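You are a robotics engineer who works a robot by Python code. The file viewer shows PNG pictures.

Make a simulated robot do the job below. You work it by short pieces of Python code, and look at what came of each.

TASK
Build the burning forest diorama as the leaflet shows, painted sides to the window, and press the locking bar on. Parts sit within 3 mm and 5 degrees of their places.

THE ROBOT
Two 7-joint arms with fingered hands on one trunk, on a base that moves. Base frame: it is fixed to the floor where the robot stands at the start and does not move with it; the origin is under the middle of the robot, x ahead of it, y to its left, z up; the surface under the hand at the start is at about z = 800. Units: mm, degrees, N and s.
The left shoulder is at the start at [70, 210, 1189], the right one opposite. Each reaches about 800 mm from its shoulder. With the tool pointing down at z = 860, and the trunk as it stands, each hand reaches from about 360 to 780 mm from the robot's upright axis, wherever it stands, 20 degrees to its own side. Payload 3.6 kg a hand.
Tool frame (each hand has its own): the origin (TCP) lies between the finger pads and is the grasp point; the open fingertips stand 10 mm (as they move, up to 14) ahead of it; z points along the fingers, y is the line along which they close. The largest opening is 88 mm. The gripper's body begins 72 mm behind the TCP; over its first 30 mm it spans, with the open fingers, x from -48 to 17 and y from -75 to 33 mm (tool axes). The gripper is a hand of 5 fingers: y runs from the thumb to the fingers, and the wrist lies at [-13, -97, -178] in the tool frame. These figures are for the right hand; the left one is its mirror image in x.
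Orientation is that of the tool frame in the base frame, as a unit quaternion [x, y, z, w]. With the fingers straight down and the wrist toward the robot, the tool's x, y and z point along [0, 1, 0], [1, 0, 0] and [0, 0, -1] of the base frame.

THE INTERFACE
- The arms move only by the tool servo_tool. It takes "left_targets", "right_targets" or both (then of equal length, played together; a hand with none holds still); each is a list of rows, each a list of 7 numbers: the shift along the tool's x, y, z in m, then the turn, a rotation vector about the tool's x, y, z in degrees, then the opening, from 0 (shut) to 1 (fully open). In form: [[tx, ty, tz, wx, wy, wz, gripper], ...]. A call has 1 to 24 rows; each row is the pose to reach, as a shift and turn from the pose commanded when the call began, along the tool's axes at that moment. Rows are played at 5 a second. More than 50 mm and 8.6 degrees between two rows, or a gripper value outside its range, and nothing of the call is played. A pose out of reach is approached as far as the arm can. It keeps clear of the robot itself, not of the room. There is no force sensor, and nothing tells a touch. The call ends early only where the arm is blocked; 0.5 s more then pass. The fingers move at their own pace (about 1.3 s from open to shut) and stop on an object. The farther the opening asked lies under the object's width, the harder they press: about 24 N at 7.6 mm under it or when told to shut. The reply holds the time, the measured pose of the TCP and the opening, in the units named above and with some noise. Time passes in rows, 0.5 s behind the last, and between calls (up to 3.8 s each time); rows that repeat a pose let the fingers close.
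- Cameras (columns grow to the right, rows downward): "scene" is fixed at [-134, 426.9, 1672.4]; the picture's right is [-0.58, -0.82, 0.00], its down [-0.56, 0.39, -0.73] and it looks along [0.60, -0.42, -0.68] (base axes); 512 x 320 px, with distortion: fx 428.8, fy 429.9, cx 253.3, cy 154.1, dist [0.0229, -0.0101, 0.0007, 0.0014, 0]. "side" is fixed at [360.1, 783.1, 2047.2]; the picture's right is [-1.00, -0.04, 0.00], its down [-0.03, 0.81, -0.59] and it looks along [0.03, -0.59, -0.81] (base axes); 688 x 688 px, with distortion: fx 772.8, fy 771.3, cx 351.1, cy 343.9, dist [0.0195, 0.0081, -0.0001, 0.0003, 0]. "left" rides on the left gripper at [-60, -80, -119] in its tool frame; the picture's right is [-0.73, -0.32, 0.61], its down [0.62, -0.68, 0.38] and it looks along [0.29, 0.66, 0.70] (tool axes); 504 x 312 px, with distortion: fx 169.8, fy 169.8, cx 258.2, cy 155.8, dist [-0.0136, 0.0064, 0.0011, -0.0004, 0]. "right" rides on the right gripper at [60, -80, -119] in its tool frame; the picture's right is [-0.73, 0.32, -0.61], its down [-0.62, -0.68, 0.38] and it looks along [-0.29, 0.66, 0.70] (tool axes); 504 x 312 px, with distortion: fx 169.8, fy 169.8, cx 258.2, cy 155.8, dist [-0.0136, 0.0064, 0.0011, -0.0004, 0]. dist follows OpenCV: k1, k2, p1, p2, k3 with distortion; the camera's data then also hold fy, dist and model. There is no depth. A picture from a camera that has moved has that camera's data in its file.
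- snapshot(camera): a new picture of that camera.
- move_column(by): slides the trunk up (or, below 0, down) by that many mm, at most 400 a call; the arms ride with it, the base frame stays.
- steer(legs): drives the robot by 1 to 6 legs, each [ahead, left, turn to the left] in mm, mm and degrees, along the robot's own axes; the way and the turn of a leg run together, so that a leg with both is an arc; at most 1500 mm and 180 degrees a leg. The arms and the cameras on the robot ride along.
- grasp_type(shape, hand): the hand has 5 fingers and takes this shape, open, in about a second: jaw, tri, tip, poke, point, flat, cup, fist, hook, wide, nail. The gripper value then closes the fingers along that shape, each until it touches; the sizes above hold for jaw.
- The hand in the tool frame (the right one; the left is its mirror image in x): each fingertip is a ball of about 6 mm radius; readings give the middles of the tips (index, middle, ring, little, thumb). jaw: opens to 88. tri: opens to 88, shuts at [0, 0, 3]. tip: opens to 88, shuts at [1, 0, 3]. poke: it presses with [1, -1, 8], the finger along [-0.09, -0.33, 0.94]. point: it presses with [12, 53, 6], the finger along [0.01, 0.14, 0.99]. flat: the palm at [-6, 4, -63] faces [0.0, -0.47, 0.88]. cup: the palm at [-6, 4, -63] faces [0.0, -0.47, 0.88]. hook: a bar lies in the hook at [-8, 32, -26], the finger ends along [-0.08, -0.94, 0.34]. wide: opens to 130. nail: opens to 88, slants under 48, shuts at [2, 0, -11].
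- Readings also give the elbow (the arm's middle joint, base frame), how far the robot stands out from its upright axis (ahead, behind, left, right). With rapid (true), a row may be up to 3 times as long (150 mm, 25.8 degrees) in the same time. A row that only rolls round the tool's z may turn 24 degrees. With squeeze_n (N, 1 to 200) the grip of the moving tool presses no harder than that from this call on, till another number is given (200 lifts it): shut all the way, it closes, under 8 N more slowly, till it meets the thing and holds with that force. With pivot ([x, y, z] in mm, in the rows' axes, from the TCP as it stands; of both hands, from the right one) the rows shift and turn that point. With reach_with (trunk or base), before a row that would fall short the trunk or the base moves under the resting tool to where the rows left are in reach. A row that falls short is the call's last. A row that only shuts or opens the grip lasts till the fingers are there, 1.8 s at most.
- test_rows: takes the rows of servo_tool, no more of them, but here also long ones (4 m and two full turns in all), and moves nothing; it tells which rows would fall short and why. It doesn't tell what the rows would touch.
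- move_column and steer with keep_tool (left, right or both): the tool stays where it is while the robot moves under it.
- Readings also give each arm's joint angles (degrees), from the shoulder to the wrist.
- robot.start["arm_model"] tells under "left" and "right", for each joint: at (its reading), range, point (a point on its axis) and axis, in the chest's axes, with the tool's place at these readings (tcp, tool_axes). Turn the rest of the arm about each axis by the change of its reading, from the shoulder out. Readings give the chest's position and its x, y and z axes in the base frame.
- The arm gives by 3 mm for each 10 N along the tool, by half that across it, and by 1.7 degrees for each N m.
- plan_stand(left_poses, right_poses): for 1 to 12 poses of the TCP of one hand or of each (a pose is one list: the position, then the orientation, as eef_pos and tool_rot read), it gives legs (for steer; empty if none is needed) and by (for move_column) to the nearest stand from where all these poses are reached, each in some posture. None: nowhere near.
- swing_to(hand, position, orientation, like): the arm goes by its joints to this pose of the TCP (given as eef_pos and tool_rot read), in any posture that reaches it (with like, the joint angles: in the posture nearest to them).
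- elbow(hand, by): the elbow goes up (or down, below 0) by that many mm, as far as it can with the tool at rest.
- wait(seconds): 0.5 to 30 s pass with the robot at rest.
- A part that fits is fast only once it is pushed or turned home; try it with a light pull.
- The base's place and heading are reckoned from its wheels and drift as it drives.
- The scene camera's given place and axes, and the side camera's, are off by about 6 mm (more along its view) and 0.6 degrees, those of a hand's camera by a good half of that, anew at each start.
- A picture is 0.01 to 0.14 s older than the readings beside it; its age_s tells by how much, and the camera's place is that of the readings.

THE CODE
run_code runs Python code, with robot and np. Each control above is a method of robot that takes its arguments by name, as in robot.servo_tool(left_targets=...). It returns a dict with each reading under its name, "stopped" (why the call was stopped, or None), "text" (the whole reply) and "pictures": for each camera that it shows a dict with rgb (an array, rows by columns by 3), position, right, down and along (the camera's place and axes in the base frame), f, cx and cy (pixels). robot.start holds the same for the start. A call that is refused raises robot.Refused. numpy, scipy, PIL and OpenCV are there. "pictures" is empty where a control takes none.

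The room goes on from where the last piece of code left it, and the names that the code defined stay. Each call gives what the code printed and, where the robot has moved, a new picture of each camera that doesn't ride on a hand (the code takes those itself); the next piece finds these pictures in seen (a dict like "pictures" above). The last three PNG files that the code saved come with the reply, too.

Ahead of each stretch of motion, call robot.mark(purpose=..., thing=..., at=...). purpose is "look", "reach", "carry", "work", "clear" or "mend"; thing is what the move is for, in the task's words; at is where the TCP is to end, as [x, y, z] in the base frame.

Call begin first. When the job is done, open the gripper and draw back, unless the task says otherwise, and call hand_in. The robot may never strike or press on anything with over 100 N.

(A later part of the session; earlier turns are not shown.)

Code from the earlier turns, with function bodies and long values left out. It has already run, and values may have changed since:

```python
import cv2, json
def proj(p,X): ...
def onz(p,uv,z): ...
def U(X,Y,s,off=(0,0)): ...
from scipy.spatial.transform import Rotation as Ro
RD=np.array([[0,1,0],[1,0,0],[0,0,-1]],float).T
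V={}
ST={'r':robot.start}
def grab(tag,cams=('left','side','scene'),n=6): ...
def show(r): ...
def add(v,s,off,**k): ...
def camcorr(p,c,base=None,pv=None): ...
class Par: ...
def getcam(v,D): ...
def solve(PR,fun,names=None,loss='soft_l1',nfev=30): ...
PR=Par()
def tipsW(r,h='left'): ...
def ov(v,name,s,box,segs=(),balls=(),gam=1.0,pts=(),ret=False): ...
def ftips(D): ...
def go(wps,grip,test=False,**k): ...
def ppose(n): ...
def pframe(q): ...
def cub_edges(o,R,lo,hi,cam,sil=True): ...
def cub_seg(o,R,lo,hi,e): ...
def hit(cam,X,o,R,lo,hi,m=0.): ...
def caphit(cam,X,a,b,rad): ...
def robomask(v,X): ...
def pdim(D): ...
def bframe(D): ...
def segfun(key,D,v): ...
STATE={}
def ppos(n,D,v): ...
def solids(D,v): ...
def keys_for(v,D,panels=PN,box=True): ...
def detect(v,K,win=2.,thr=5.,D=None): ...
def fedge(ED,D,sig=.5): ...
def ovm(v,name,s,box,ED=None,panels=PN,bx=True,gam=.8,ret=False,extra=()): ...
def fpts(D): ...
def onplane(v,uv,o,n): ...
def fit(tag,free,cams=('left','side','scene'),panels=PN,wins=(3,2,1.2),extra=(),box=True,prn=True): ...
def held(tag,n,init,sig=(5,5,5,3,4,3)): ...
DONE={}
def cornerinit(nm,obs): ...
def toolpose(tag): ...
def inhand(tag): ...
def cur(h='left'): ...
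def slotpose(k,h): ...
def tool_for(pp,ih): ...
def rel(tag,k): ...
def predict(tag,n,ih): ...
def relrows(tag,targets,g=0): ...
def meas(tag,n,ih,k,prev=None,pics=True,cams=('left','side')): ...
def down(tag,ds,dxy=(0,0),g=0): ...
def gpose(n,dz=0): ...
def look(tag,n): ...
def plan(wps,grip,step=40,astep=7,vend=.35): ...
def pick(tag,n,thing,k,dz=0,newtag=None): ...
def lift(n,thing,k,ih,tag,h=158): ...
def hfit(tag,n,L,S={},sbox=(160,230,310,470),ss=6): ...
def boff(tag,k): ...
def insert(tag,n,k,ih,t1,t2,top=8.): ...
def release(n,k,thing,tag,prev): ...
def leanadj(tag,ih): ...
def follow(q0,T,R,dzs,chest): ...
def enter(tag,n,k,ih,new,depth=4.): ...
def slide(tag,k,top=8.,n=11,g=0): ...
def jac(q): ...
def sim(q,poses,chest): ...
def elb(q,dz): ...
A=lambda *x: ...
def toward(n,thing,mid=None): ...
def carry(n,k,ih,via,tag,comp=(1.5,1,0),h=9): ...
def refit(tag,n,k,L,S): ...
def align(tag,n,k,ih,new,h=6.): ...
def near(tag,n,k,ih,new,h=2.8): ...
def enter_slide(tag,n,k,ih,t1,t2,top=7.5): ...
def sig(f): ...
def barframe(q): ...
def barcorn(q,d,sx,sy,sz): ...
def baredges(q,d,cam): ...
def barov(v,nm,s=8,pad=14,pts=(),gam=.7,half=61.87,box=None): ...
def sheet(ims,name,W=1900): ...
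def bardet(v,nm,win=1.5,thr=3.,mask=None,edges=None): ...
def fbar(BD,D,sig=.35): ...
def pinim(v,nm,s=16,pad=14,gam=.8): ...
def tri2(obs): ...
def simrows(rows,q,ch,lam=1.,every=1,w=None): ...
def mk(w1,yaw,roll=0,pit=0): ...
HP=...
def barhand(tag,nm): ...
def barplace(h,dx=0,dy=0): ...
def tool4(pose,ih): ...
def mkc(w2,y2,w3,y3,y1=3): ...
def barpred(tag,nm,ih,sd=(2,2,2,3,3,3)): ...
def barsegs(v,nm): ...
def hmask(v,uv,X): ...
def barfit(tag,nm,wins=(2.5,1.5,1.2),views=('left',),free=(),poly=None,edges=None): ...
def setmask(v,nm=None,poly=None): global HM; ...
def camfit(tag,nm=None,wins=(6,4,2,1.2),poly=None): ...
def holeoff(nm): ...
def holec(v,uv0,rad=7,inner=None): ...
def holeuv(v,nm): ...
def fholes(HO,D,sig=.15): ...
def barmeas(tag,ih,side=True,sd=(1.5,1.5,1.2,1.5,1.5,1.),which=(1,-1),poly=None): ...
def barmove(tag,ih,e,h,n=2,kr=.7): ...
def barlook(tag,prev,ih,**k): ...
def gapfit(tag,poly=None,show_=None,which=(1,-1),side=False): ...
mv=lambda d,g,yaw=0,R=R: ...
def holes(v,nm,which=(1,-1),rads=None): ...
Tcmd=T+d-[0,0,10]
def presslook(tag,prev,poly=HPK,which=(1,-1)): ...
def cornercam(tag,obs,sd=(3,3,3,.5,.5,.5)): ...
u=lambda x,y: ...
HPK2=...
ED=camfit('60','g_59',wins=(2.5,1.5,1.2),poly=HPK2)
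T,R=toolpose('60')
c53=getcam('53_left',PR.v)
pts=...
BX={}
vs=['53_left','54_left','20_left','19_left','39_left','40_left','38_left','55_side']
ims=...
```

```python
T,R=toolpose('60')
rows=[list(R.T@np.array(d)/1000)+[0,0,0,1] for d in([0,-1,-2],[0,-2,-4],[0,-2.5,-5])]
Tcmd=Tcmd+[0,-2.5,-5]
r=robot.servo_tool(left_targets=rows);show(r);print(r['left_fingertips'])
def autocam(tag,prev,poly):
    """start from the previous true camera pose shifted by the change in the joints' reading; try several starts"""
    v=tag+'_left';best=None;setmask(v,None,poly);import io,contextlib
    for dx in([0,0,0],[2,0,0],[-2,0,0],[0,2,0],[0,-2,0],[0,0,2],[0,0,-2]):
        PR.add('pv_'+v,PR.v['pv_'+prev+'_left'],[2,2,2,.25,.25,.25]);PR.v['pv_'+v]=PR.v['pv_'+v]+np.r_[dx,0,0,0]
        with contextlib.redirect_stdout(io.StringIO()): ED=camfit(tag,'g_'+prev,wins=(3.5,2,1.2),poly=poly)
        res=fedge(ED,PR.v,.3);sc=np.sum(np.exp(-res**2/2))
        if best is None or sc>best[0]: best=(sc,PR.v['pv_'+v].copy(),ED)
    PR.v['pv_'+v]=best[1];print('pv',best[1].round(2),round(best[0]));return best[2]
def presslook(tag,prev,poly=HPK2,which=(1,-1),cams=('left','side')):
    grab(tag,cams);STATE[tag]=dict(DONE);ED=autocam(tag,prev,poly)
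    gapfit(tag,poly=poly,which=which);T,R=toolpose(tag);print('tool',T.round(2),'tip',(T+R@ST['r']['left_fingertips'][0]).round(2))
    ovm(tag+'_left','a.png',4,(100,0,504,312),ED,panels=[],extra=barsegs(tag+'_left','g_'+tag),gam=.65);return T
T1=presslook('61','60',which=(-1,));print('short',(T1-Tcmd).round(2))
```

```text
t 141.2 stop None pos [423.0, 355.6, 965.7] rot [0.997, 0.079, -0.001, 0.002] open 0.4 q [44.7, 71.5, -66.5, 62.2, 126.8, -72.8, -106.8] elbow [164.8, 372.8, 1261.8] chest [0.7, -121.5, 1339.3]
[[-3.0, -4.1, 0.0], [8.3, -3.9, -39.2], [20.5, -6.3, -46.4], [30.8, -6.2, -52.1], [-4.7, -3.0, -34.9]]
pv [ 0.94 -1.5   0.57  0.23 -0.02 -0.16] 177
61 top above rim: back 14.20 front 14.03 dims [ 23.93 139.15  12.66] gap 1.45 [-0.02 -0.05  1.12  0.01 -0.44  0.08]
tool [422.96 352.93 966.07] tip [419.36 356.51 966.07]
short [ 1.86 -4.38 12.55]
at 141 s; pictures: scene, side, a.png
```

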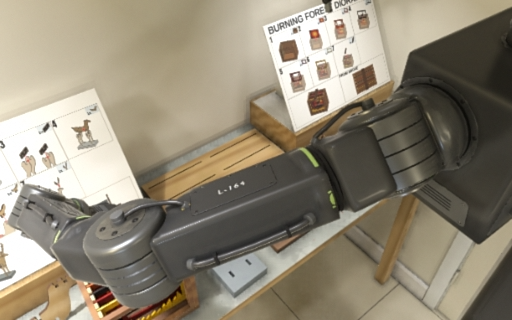

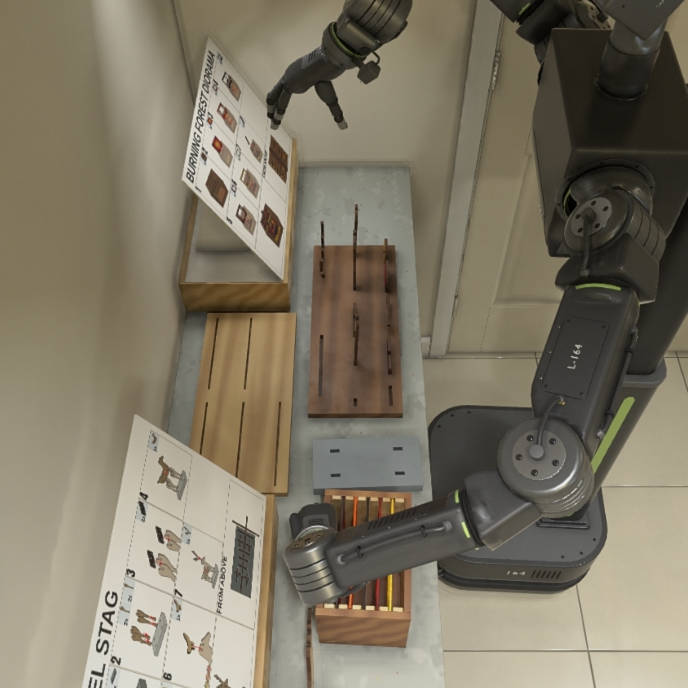

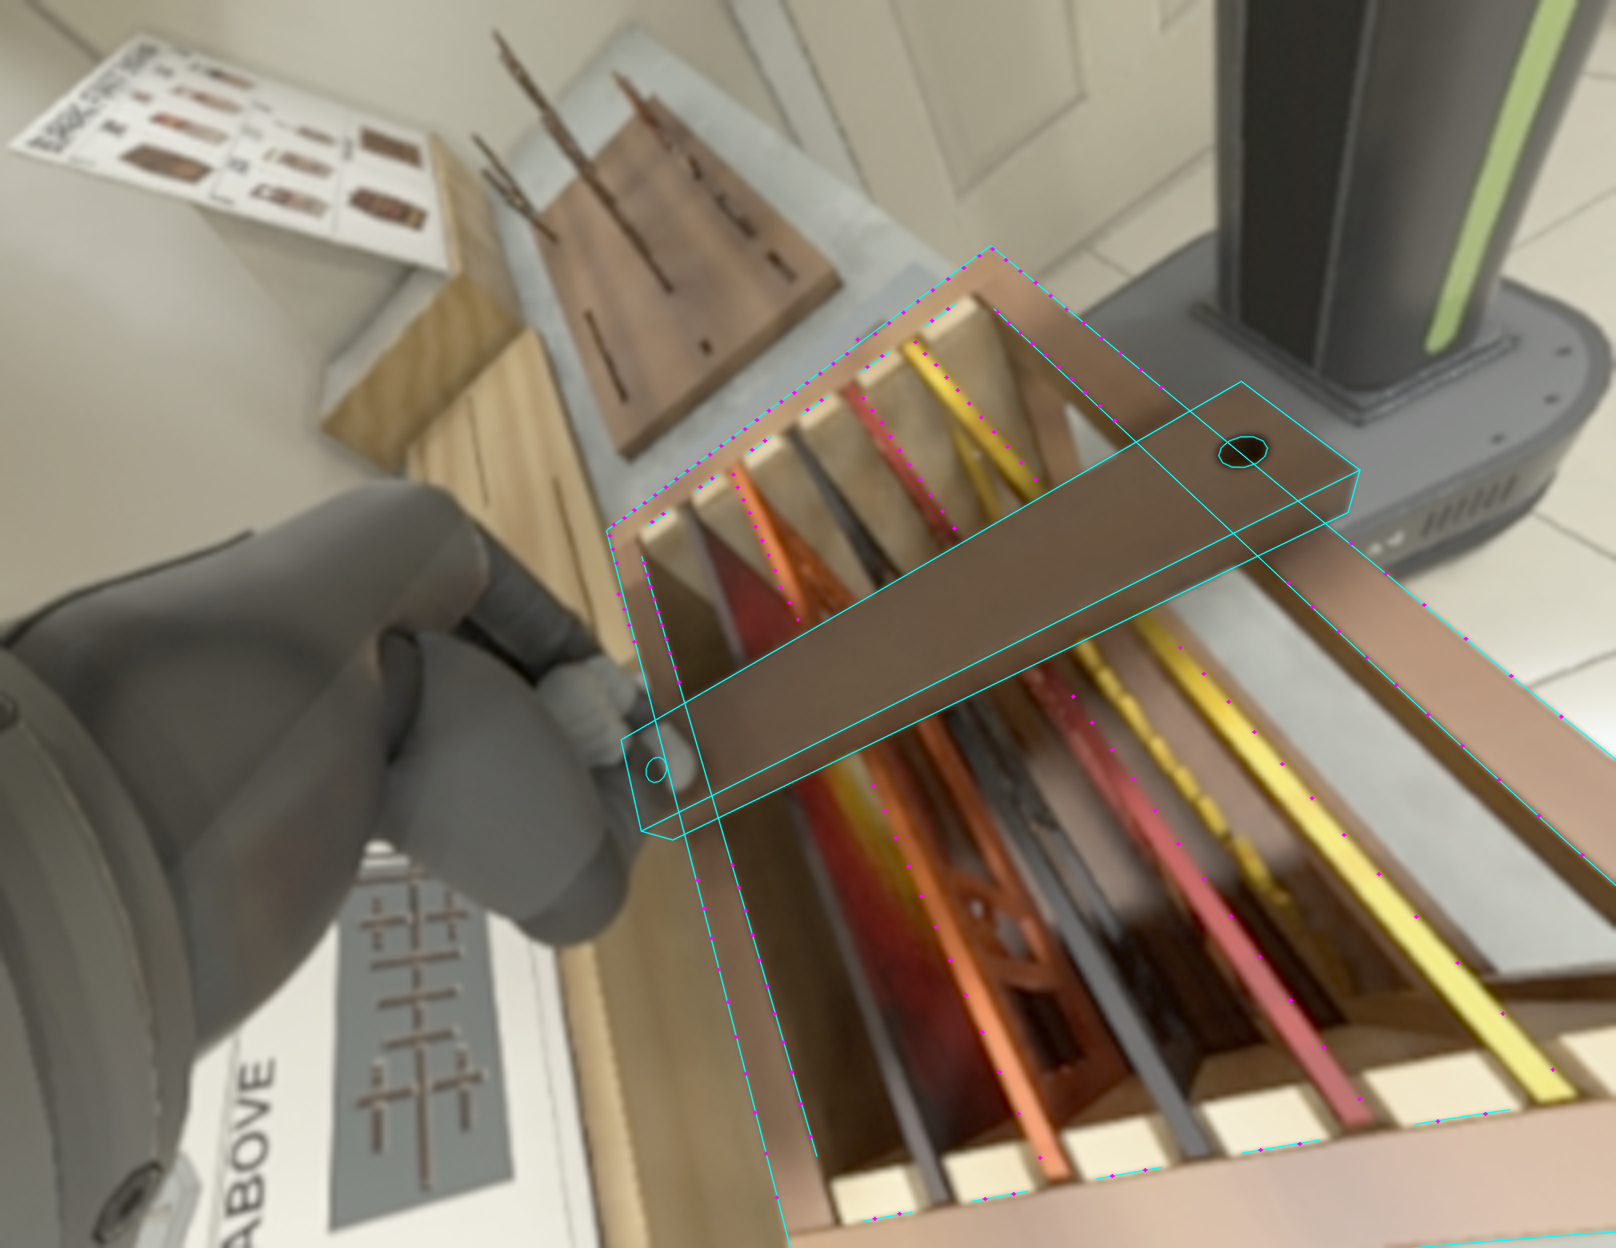

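```python
T,R=toolpose('61');tgt=np.array([308.3,354.8,967.4]);C=Tcmd.copy()
def at(fx,z): return np.r_[C[:2]+(tgt[:2]-C[:2])*fx,z]
robot.mark(purpose='reach',thing='locking bar over the front pin',at=list(tgt))
P_=[at(0,959),at(0,966),at(0,973),at(.08,979),at(.33,981),at(.65,981),at(.9,978),at(1,973),at(1,969)]
rows=[list(R.T@(p-C)/1000)+[0,0,0,1] for p in P_]
t=robot.test_rows(left_targets=rows)['text'];print(t[:60])
if t.startswith('every'):
    r=robot.servo_tool(left_targets=rows);show(r);print(r['left_fingertips'])
    T1=presslook('62','59',which=())
```

```text
every row is in reach
left fingertips at the last pose, as n
t 143.5 stop None pos [308.3, 357.7, 968.1] rot [0.997, 0.079, -0.002, 0.003] open 0.4 q [30.3, 92.7, -70.7, 87.5, 140.7, -57.8, -115.4] elbow [84.4, 397.6, 1333.4] chest [2.0, -117.7, 1339.4]
[[-2.0, 0.1, 2.9], [8.3, -3.9, -39.2], [20.5, -6.3, -46.4], [30.8, -6.2, -52.1], [-4.7, -3.0, -34.9]]
pv [ 1.59 -1.86  1.21  0.18 -0.13 -0.04] 84
62 top above rim: back 14.23 front 15.03 dims [ 23.95 139.69  13.41] gap 1.22 [-0.06 -0.14  1.63 -0.07 -0.12 -0.37]
tool [309.32 355.39 969.59] tip [307.36 354.97 966.7 ]
at 143 s; pictures: scene, side, a.png
```

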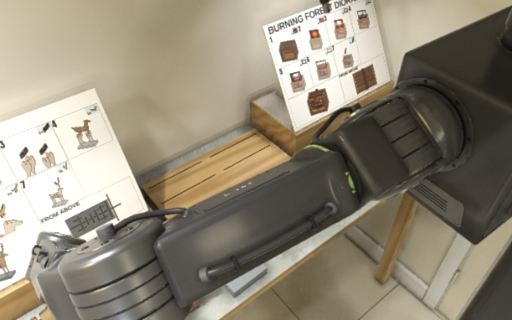

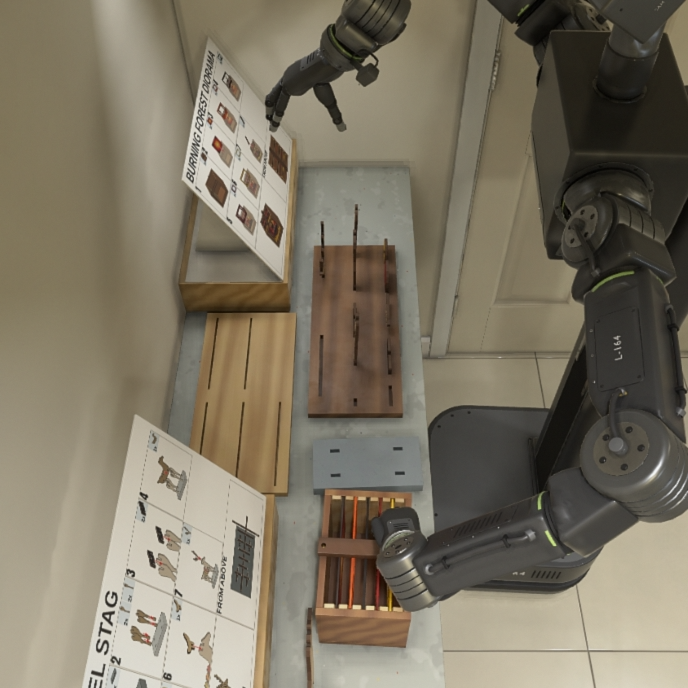

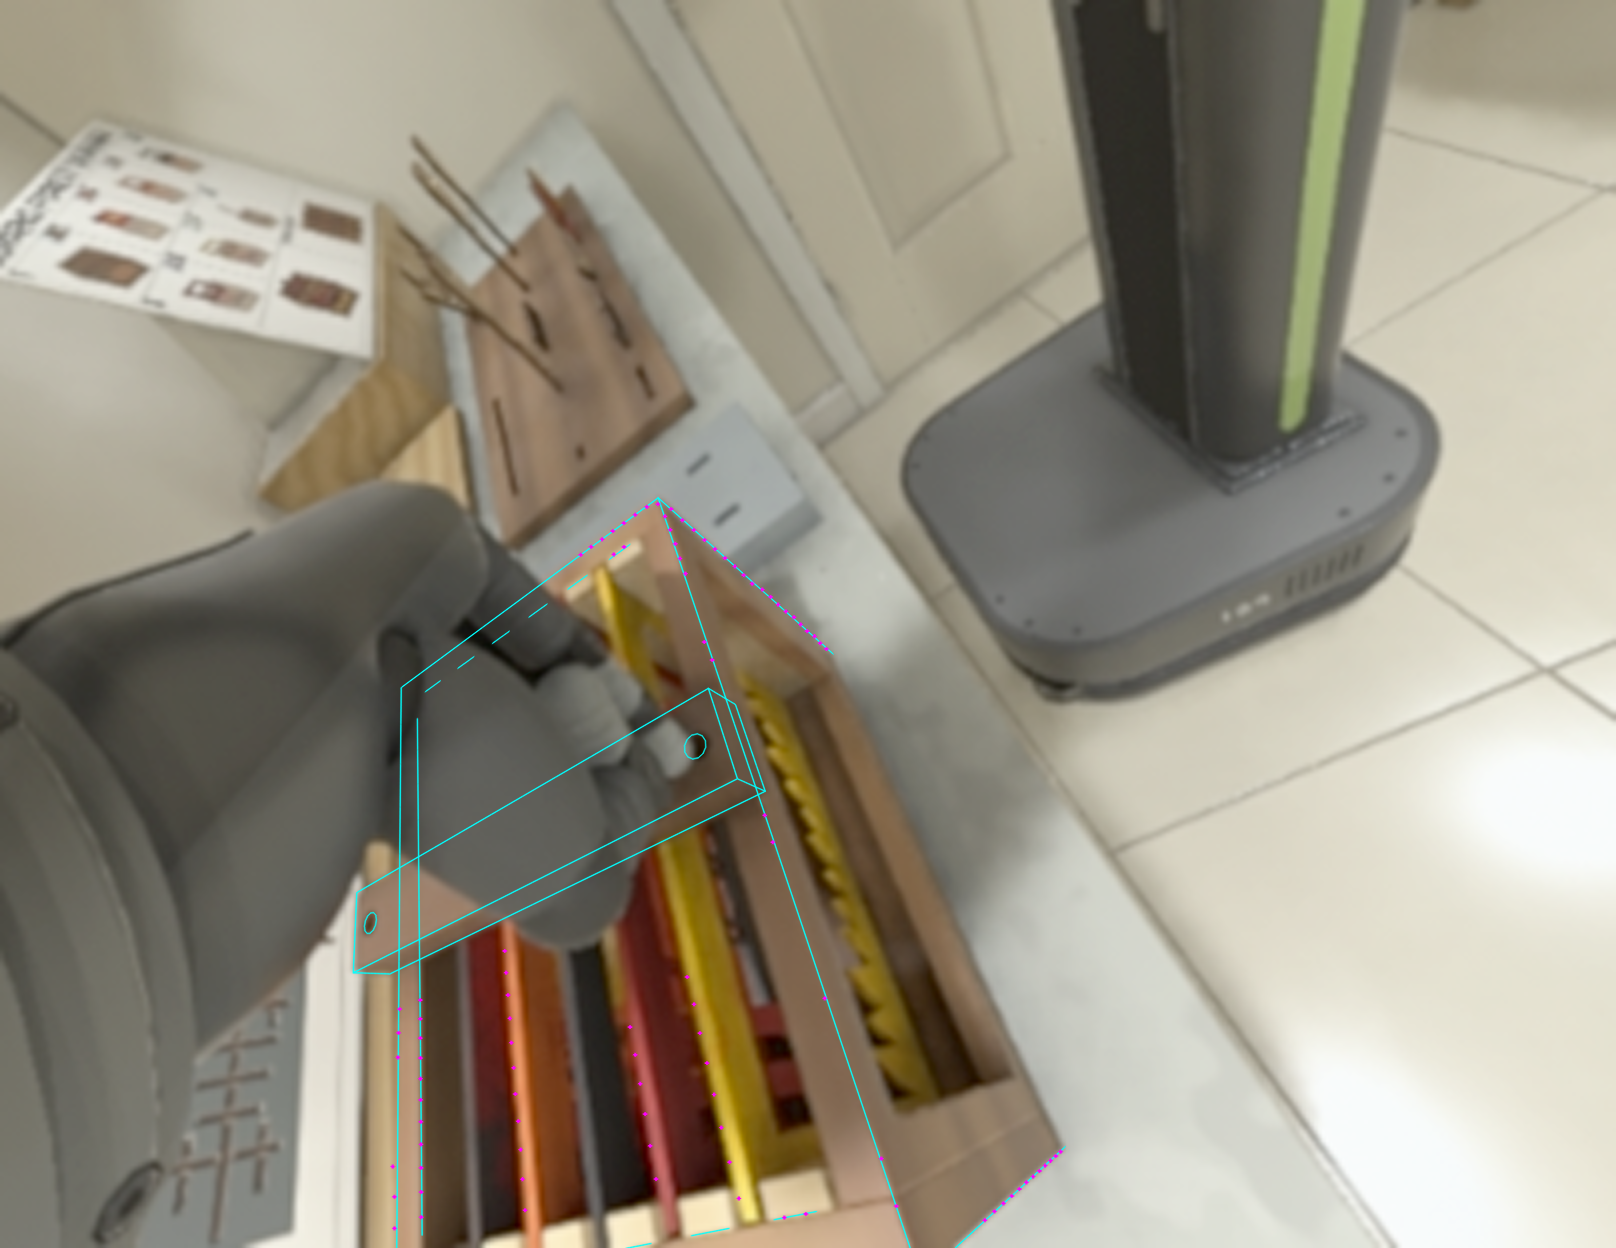

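```python
T,R=toolpose('62');C=T.copy()
robot.mark(purpose='work',thing='locking bar over the front pin',at=list(T-[0,0,3]))
D_=[[.1,-.3,-2.5],[.4,-.7,-5.5],[.7,-1.1,-8.5],[1,-1.5,-11.3],[1.3,-1.8,-13.8],[1.5,-2,-15.5]]
r=robot.servo_tool(left_targets=[list(R.T@np.array(d)/1000)+[0,0,0,1] for d in D_]);show(r);print(r['left_fingertips'])
Tcmd=C+D_[-1]
T1=presslook('63','62',which=(1,));print('short',(T1-Tcmd).round(2))
sheet([ov(v,None,12,(255,155,315,220),[],gam=.5,ret=True) for v in('62_left','63_left')],'b.png',1460)
```

```text
t 145.2 stop None pos [310.3, 352.0, 965.9] rot [0.997, 0.08, -0.002, 0.001] open 0.4 q [30.2, 91.5, -70.5, 86.8, 140.2, -57.6, -114.9] elbow [86.4, 397.5, 1327.2] chest [0.8, -122.0, 1339.4]
[[-3.0, -4.6, 0.5], [8.3, -3.9, -39.2], [20.5, -6.3, -46.4], [30.8, -6.2, -52.1], [-4.6, -3.3, -33.2]]
pv [ 0.81 -2.28  0.51  0.19 -0.12 -0.1 ] 80
63 top above rim: back 14.40 front 14.56 dims [ 24.04 139.65  13.41] gap 1.07 [-0.02 -0.    1.48 -0.02  0.08 -0.07]
tool [310.54 350.01 966.9 ] tip [306.85 354.07 966.39]
short [-0.28 -3.38 12.8 ]
at 145 s; pictures: scene, side, a.png, b.png
```

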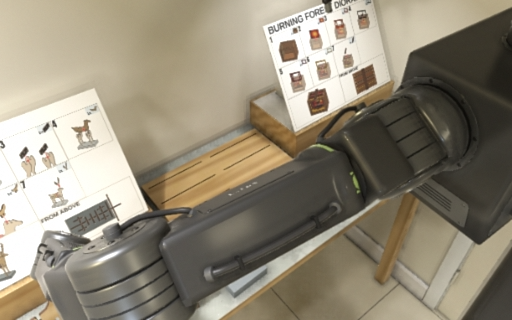

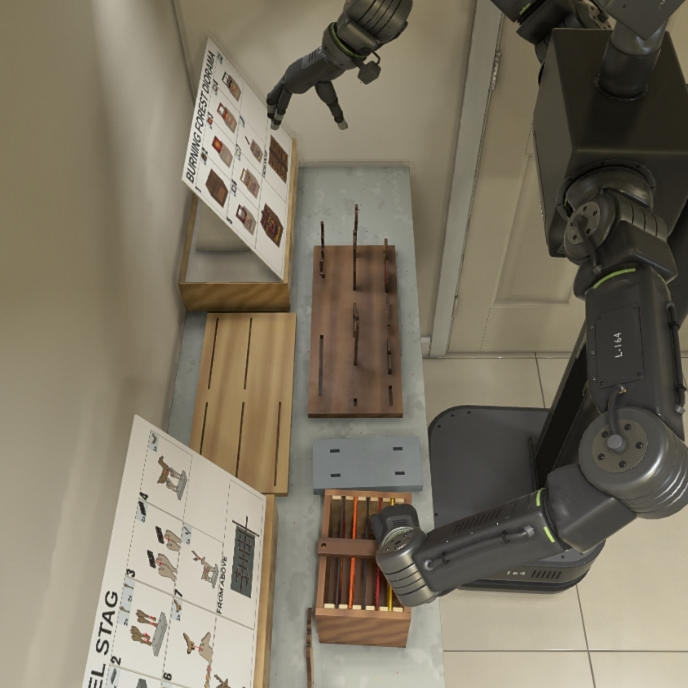

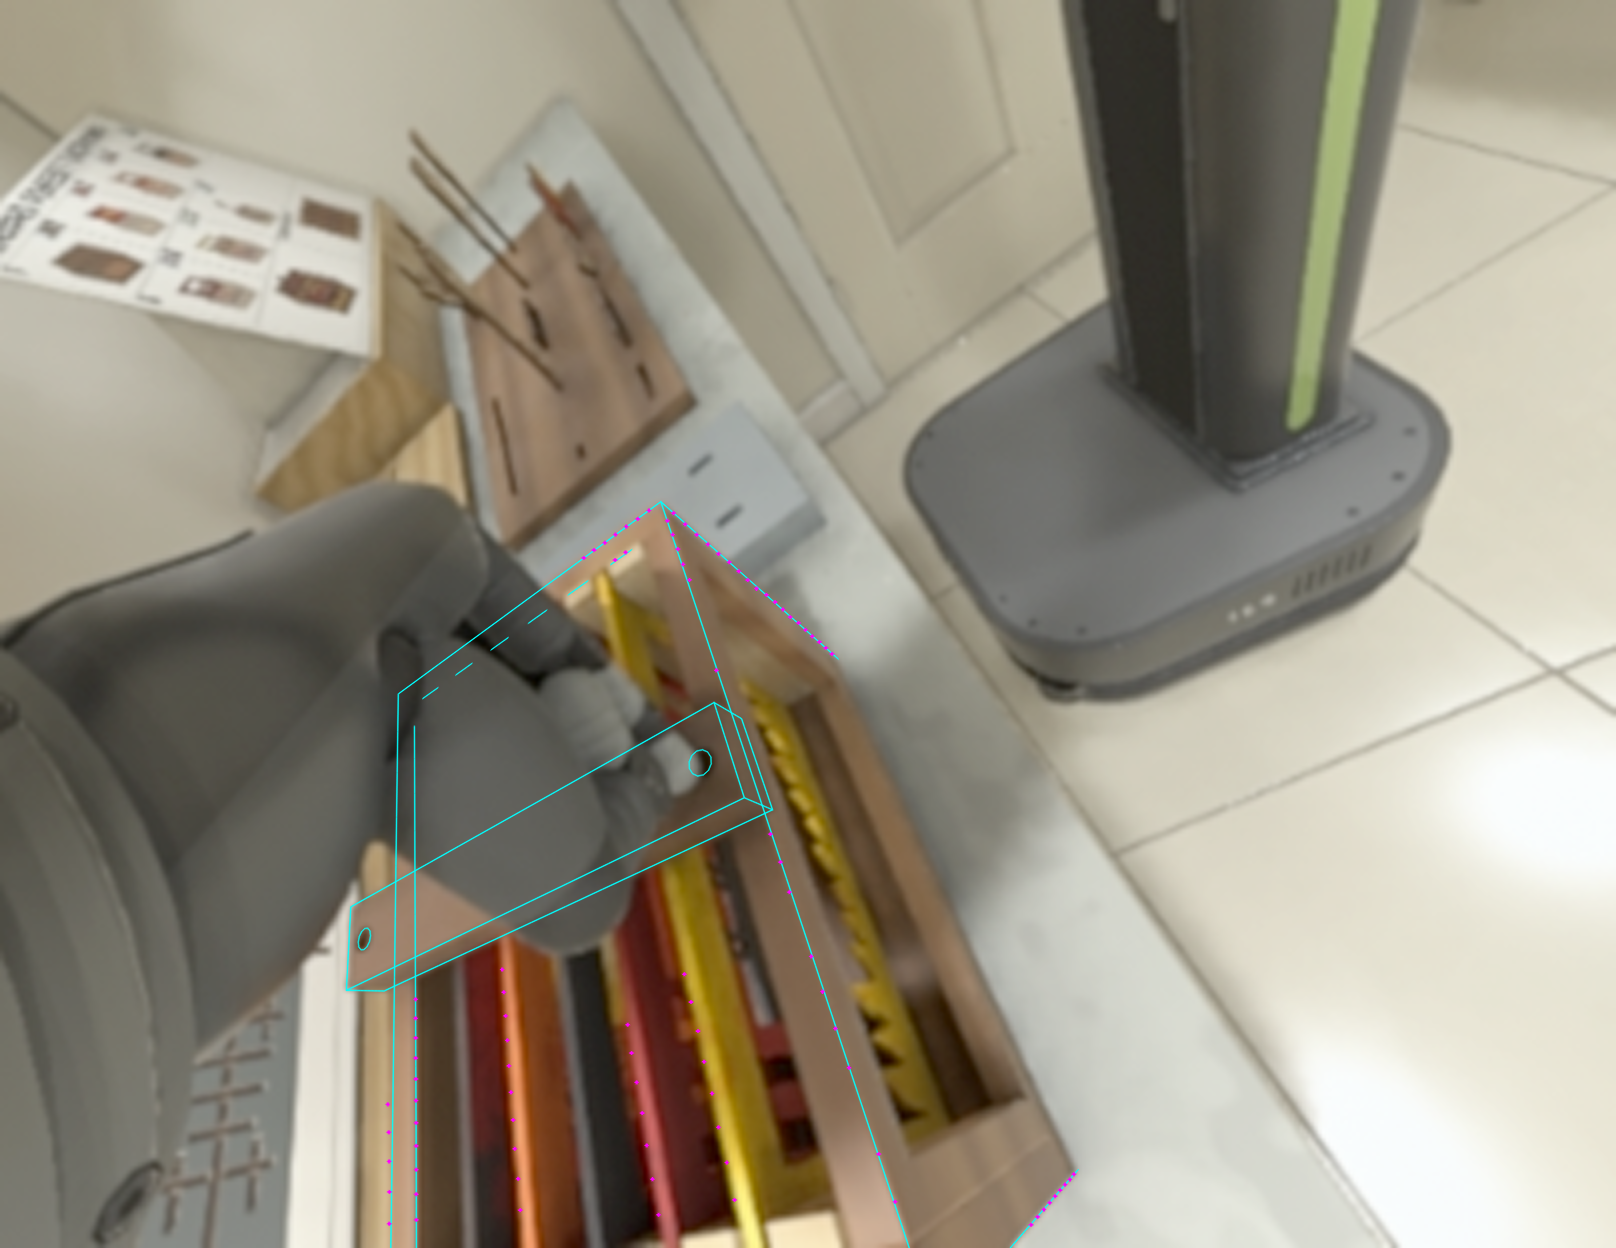

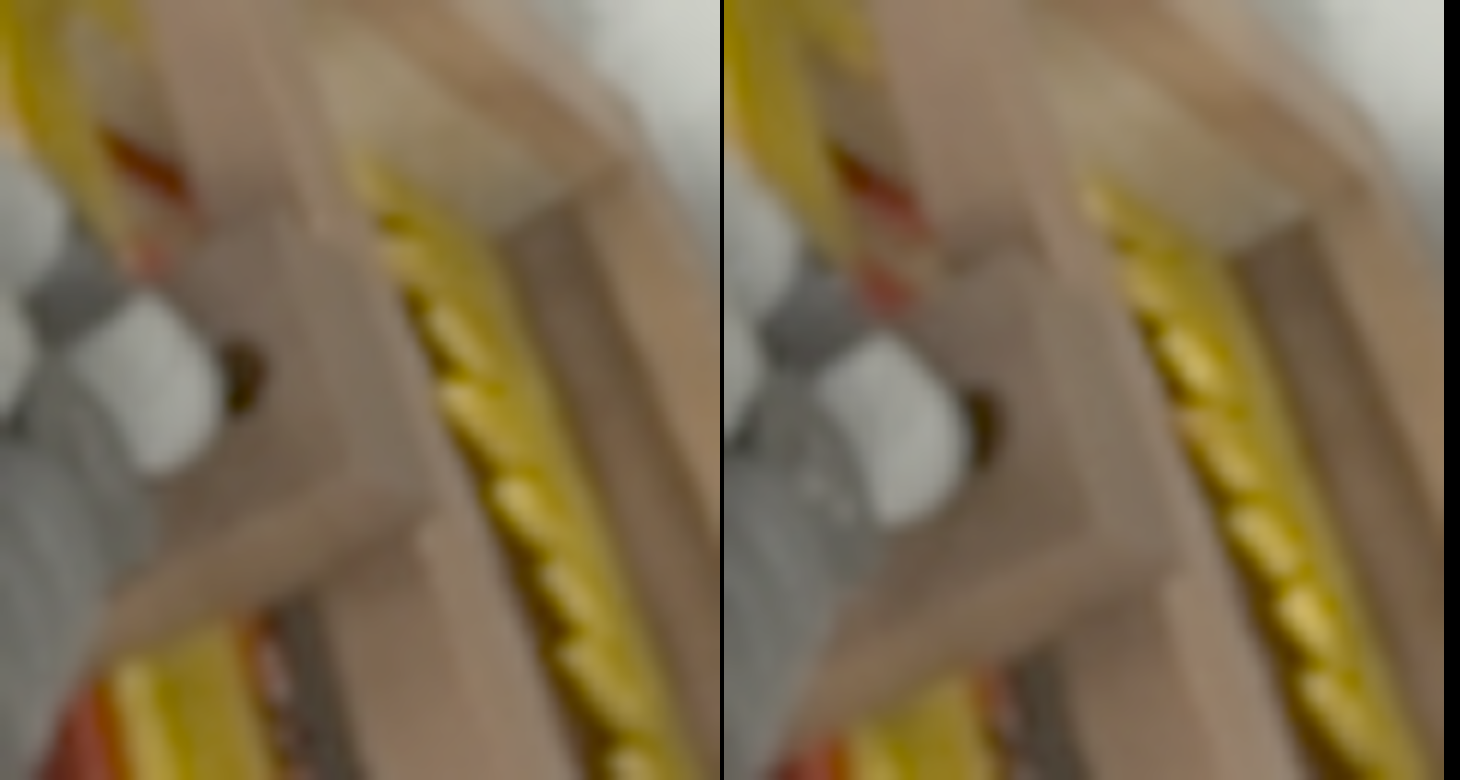

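```python
T,R=toolpose('63');C=Tcmd.copy();tgt=np.array([364.4,353.8,979.])
robot.mark(purpose='reach',thing='locking bar, for a light pull',at=[364.4,353.8,956.5])
yaw0=Ro.from_matrix(R@RD.T).as_euler('ZYX',degrees=True)[0];dy=-90.2-yaw0
P_=[(0,960),(0,967),(.02,974),(.25,979),(.7,980),(1,979)]
rows=[list(R.T@(np.r_[C[:2]+(tgt[:2]-C[:2])*f,z]-C)/1000)+list(R.T@[0,0,dy*f])+[1] for f,z in P_]
r=robot.servo_tool(left_targets=rows);show(r)
r=robot.grasp_type(shape='tri',hand='left');show(r);print(r['left_fingertips'])
HPO=[U(x,y,4,(100,0)) for x,y in[(0,630),(250,500),(400,440),(520,440),(640,520),(640,600),(560,640),(640,800),(800,880),(800,1010),(600,1020),(370,900),(300,980),(190,1060),(170,1240)]]
T1=presslook('64','59',poly=HPO,which=(-1,))
```

```text
t 147.3 stop None pos [363.9, 356.2, 978.5] rot [1.0, 0.0, -0.002, 0.003] open 0.4 q [36.7, 81.9, -63.5, 76.6, 128.6, -72.6, -112.3] elbow [120.9, 392.4, 1289.5] chest [1.5, -117.5, 1339.8]
t 148.2 stop None pos [364.1, 355.9, 978.5] rot [1.0, 0.0, -0.002, 0.004] open 78.0 q [36.7, 81.9, -63.5, 76.6, 128.6, -72.6, -112.3] elbow [120.9, 392.4, 1289.5] chest [1.9, -117.4, 1339.8]
[[-5.5, 45.3, 4.1], [6.9, 43.0, 3.2], [20.5, -6.3, -46.4], [30.8, -6.2, -52.1], [-0.6, -48.4, 2.3]]
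pv [ 2.43 -1.84  0.92  0.21 -0.25 -0.15] 107
64 top above rim: back 14.55 front 13.66 dims [ 24.15 139.47  12.36] gap 1.75 [-0.02  0.02  1.1  -0.01 -0.18  0.41]
tool [364.57 353.07 980.05] tip [358.92 307.78 976.08]
at 149 s; pictures: scene, side, a.png
```

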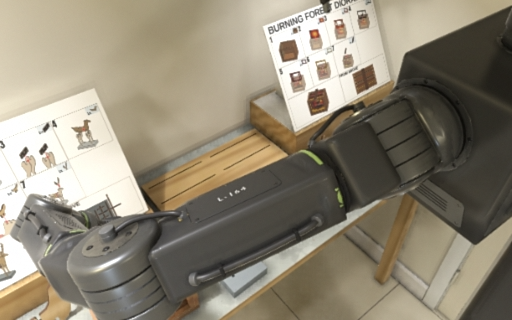

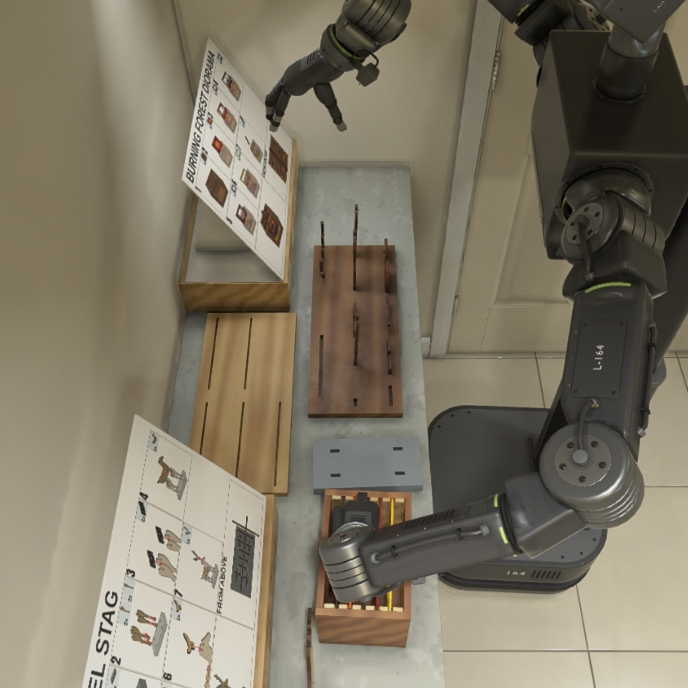

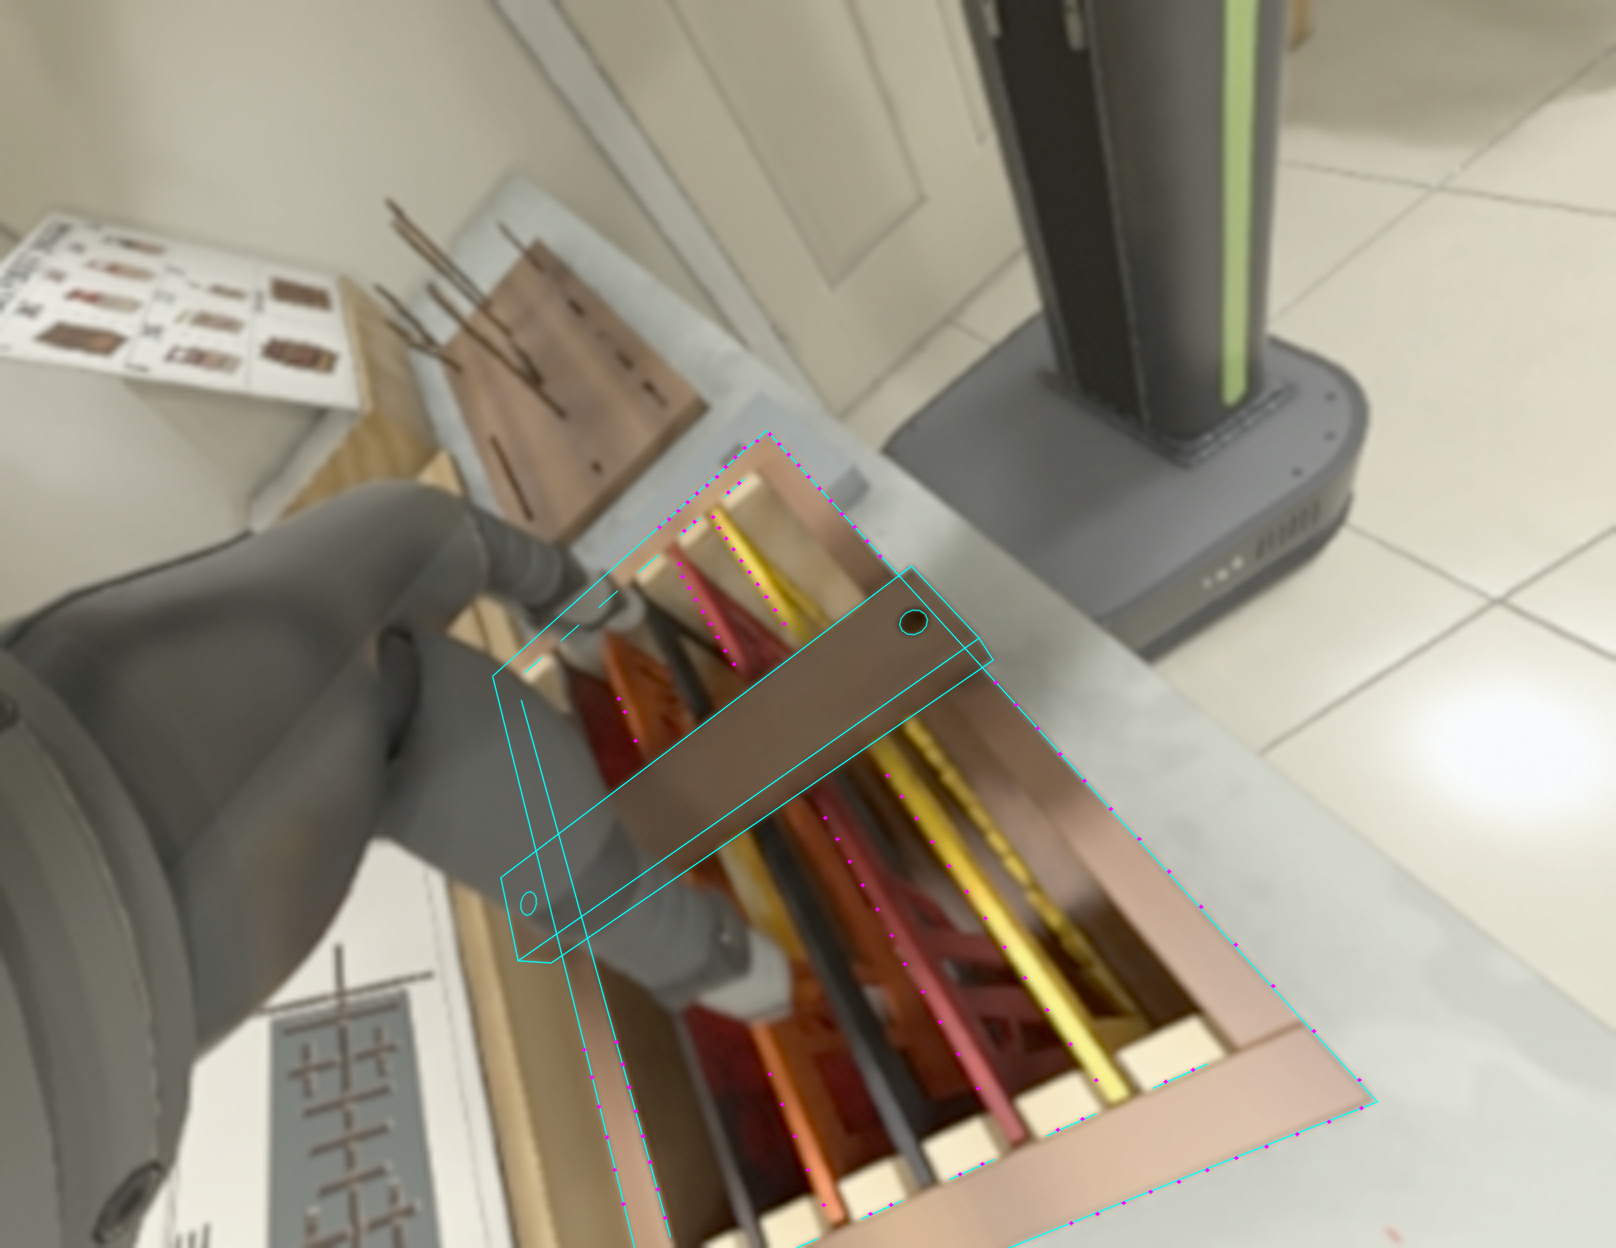

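```python
T,R=toolpose('64');G=np.array([364.3,353.0,957.0]);d=G-T
rows=[list(R.T@(d*[1,1,s])/1000)+[0,0,0,g] for s,g in[(.12,.75),(.38,.55),(.68,.4),(.9,.38),(1,.38)]]
r=robot.servo_tool(left_targets=rows);show(r)
r=robot.servo_tool(left_targets=[[0,0,0,0,0,0,0]],squeeze_n=3);show(r);print(r['left_fingertips'])
T1=presslook('65','57',poly=HP)
```

```text
t 152.6 stop None pos [363.3, 354.4, 957.3] rot [1.0, 0.0, -0.002, 0.004] open 31.6 q [35.0, 79.3, -64.0, 73.6, 128.5, -71.3, -114.5] elbow [125.8, 390.0, 1277.6] chest [1.9, -117.5, 1339.8]
t 153.9 stop None pos [362.4, 354.5, 955.3] rot [1.0, 0.0, -0.002, 0.004] open 19.4 q [34.9, 79.2, -64.0, 73.5, 128.6, -71.2, -114.6] elbow [129.7, 389.1, 1278.8] chest [3.0, -116.9, 1339.5]
[[-8.2, 15.8, 3.8], [6.2, 16.4, 4.0], [21.1, -6.7, -48.7], [30.1, -7.5, -53.7], [-0.1, -17.7, 3.3]]
pv [ 1.16 -2.65  0.76  0.1  -0.15 -0.19] 103
65 top above rim: back 14.38 front 13.33 dims [ 24.03 139.4   12.56] gap 1.29 [-0.06 -0.08  0.86 -0.05 -0.41  0.48]
tool [363.98 352.33 956.2 ] tip [355.73 336.54 952.46]
at 154 s; pictures: scene, side, a.png
```

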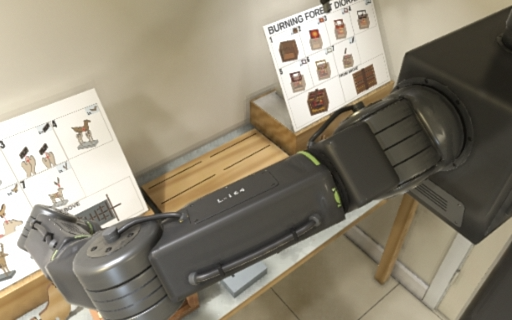

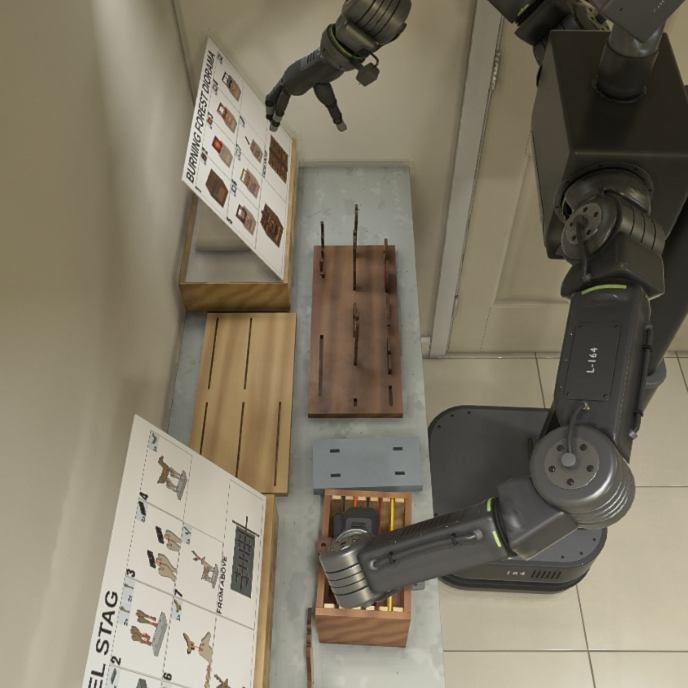

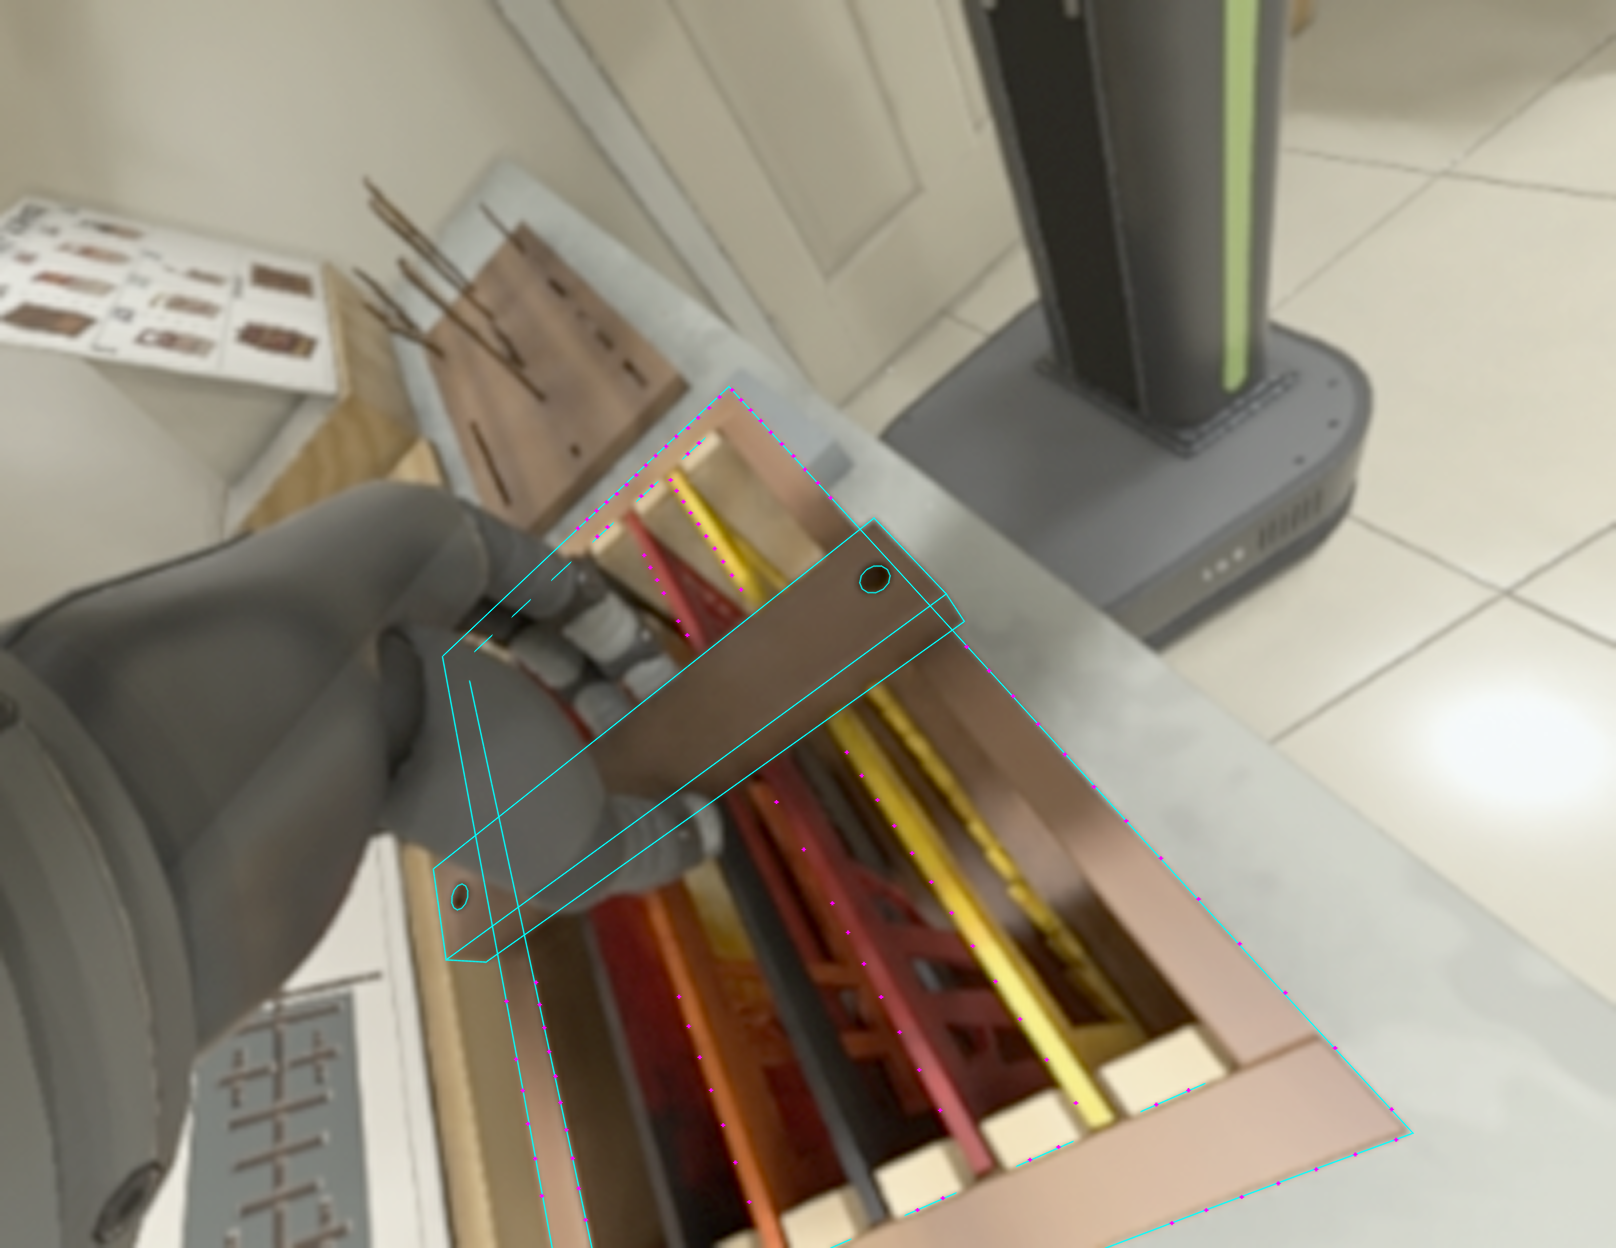

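```python
T,R=toolpose('65');robot.mark(purpose='work',thing='locking bar, light pull',at=list(T+[0,0,4]))
r=robot.servo_tool(left_targets=[list(R.T@[0,0,z/1000])+[0,0,0,0] for z in(1.4,2.8,4.2)]);show(r);print(r['left_fingertips'])
T1=presslook('66','65',poly=HP);print('hand rose',(T1-T).round(2))
sheet([ov(v,None,7,(300,480,430,655),[],ret=True) for v in('65_side','66_side')],'c.png',1830)
```

```text
t 154.9 stop None pos [363.2, 354.3, 956.6] rot [1.0, 0.0, -0.002, 0.004] open 18.7 q [35.0, 79.7, -63.8, 74.3, 128.5, -71.1, -114.2] elbow [124.6, 387.0, 1280.8] chest [2.4, -116.5, 1339.5]
[[-8.2, 15.8, 3.8], [6.2, 16.4, 4.0], [20.9, -5.2, -51.3], [30.7, -5.7, -55.0], [-0.1, -17.7, 3.3]]
pv [ 0.88 -1.54  2.05  0.18 -0.19 -0.19] 105
66 top above rim: back 14.94 front 13.36 dims [ 24.02 139.54  12.63] gap 1.52 [-0.   -0.02  1.15 -0.02 -0.45  0.73]
tool [363.76 352.37 958.6 ] tip [355.5  336.59 954.86]
hand rose [-0.22  0.04  2.4 ]
at 155 s; pictures: scene, side, a.png, c.png
```

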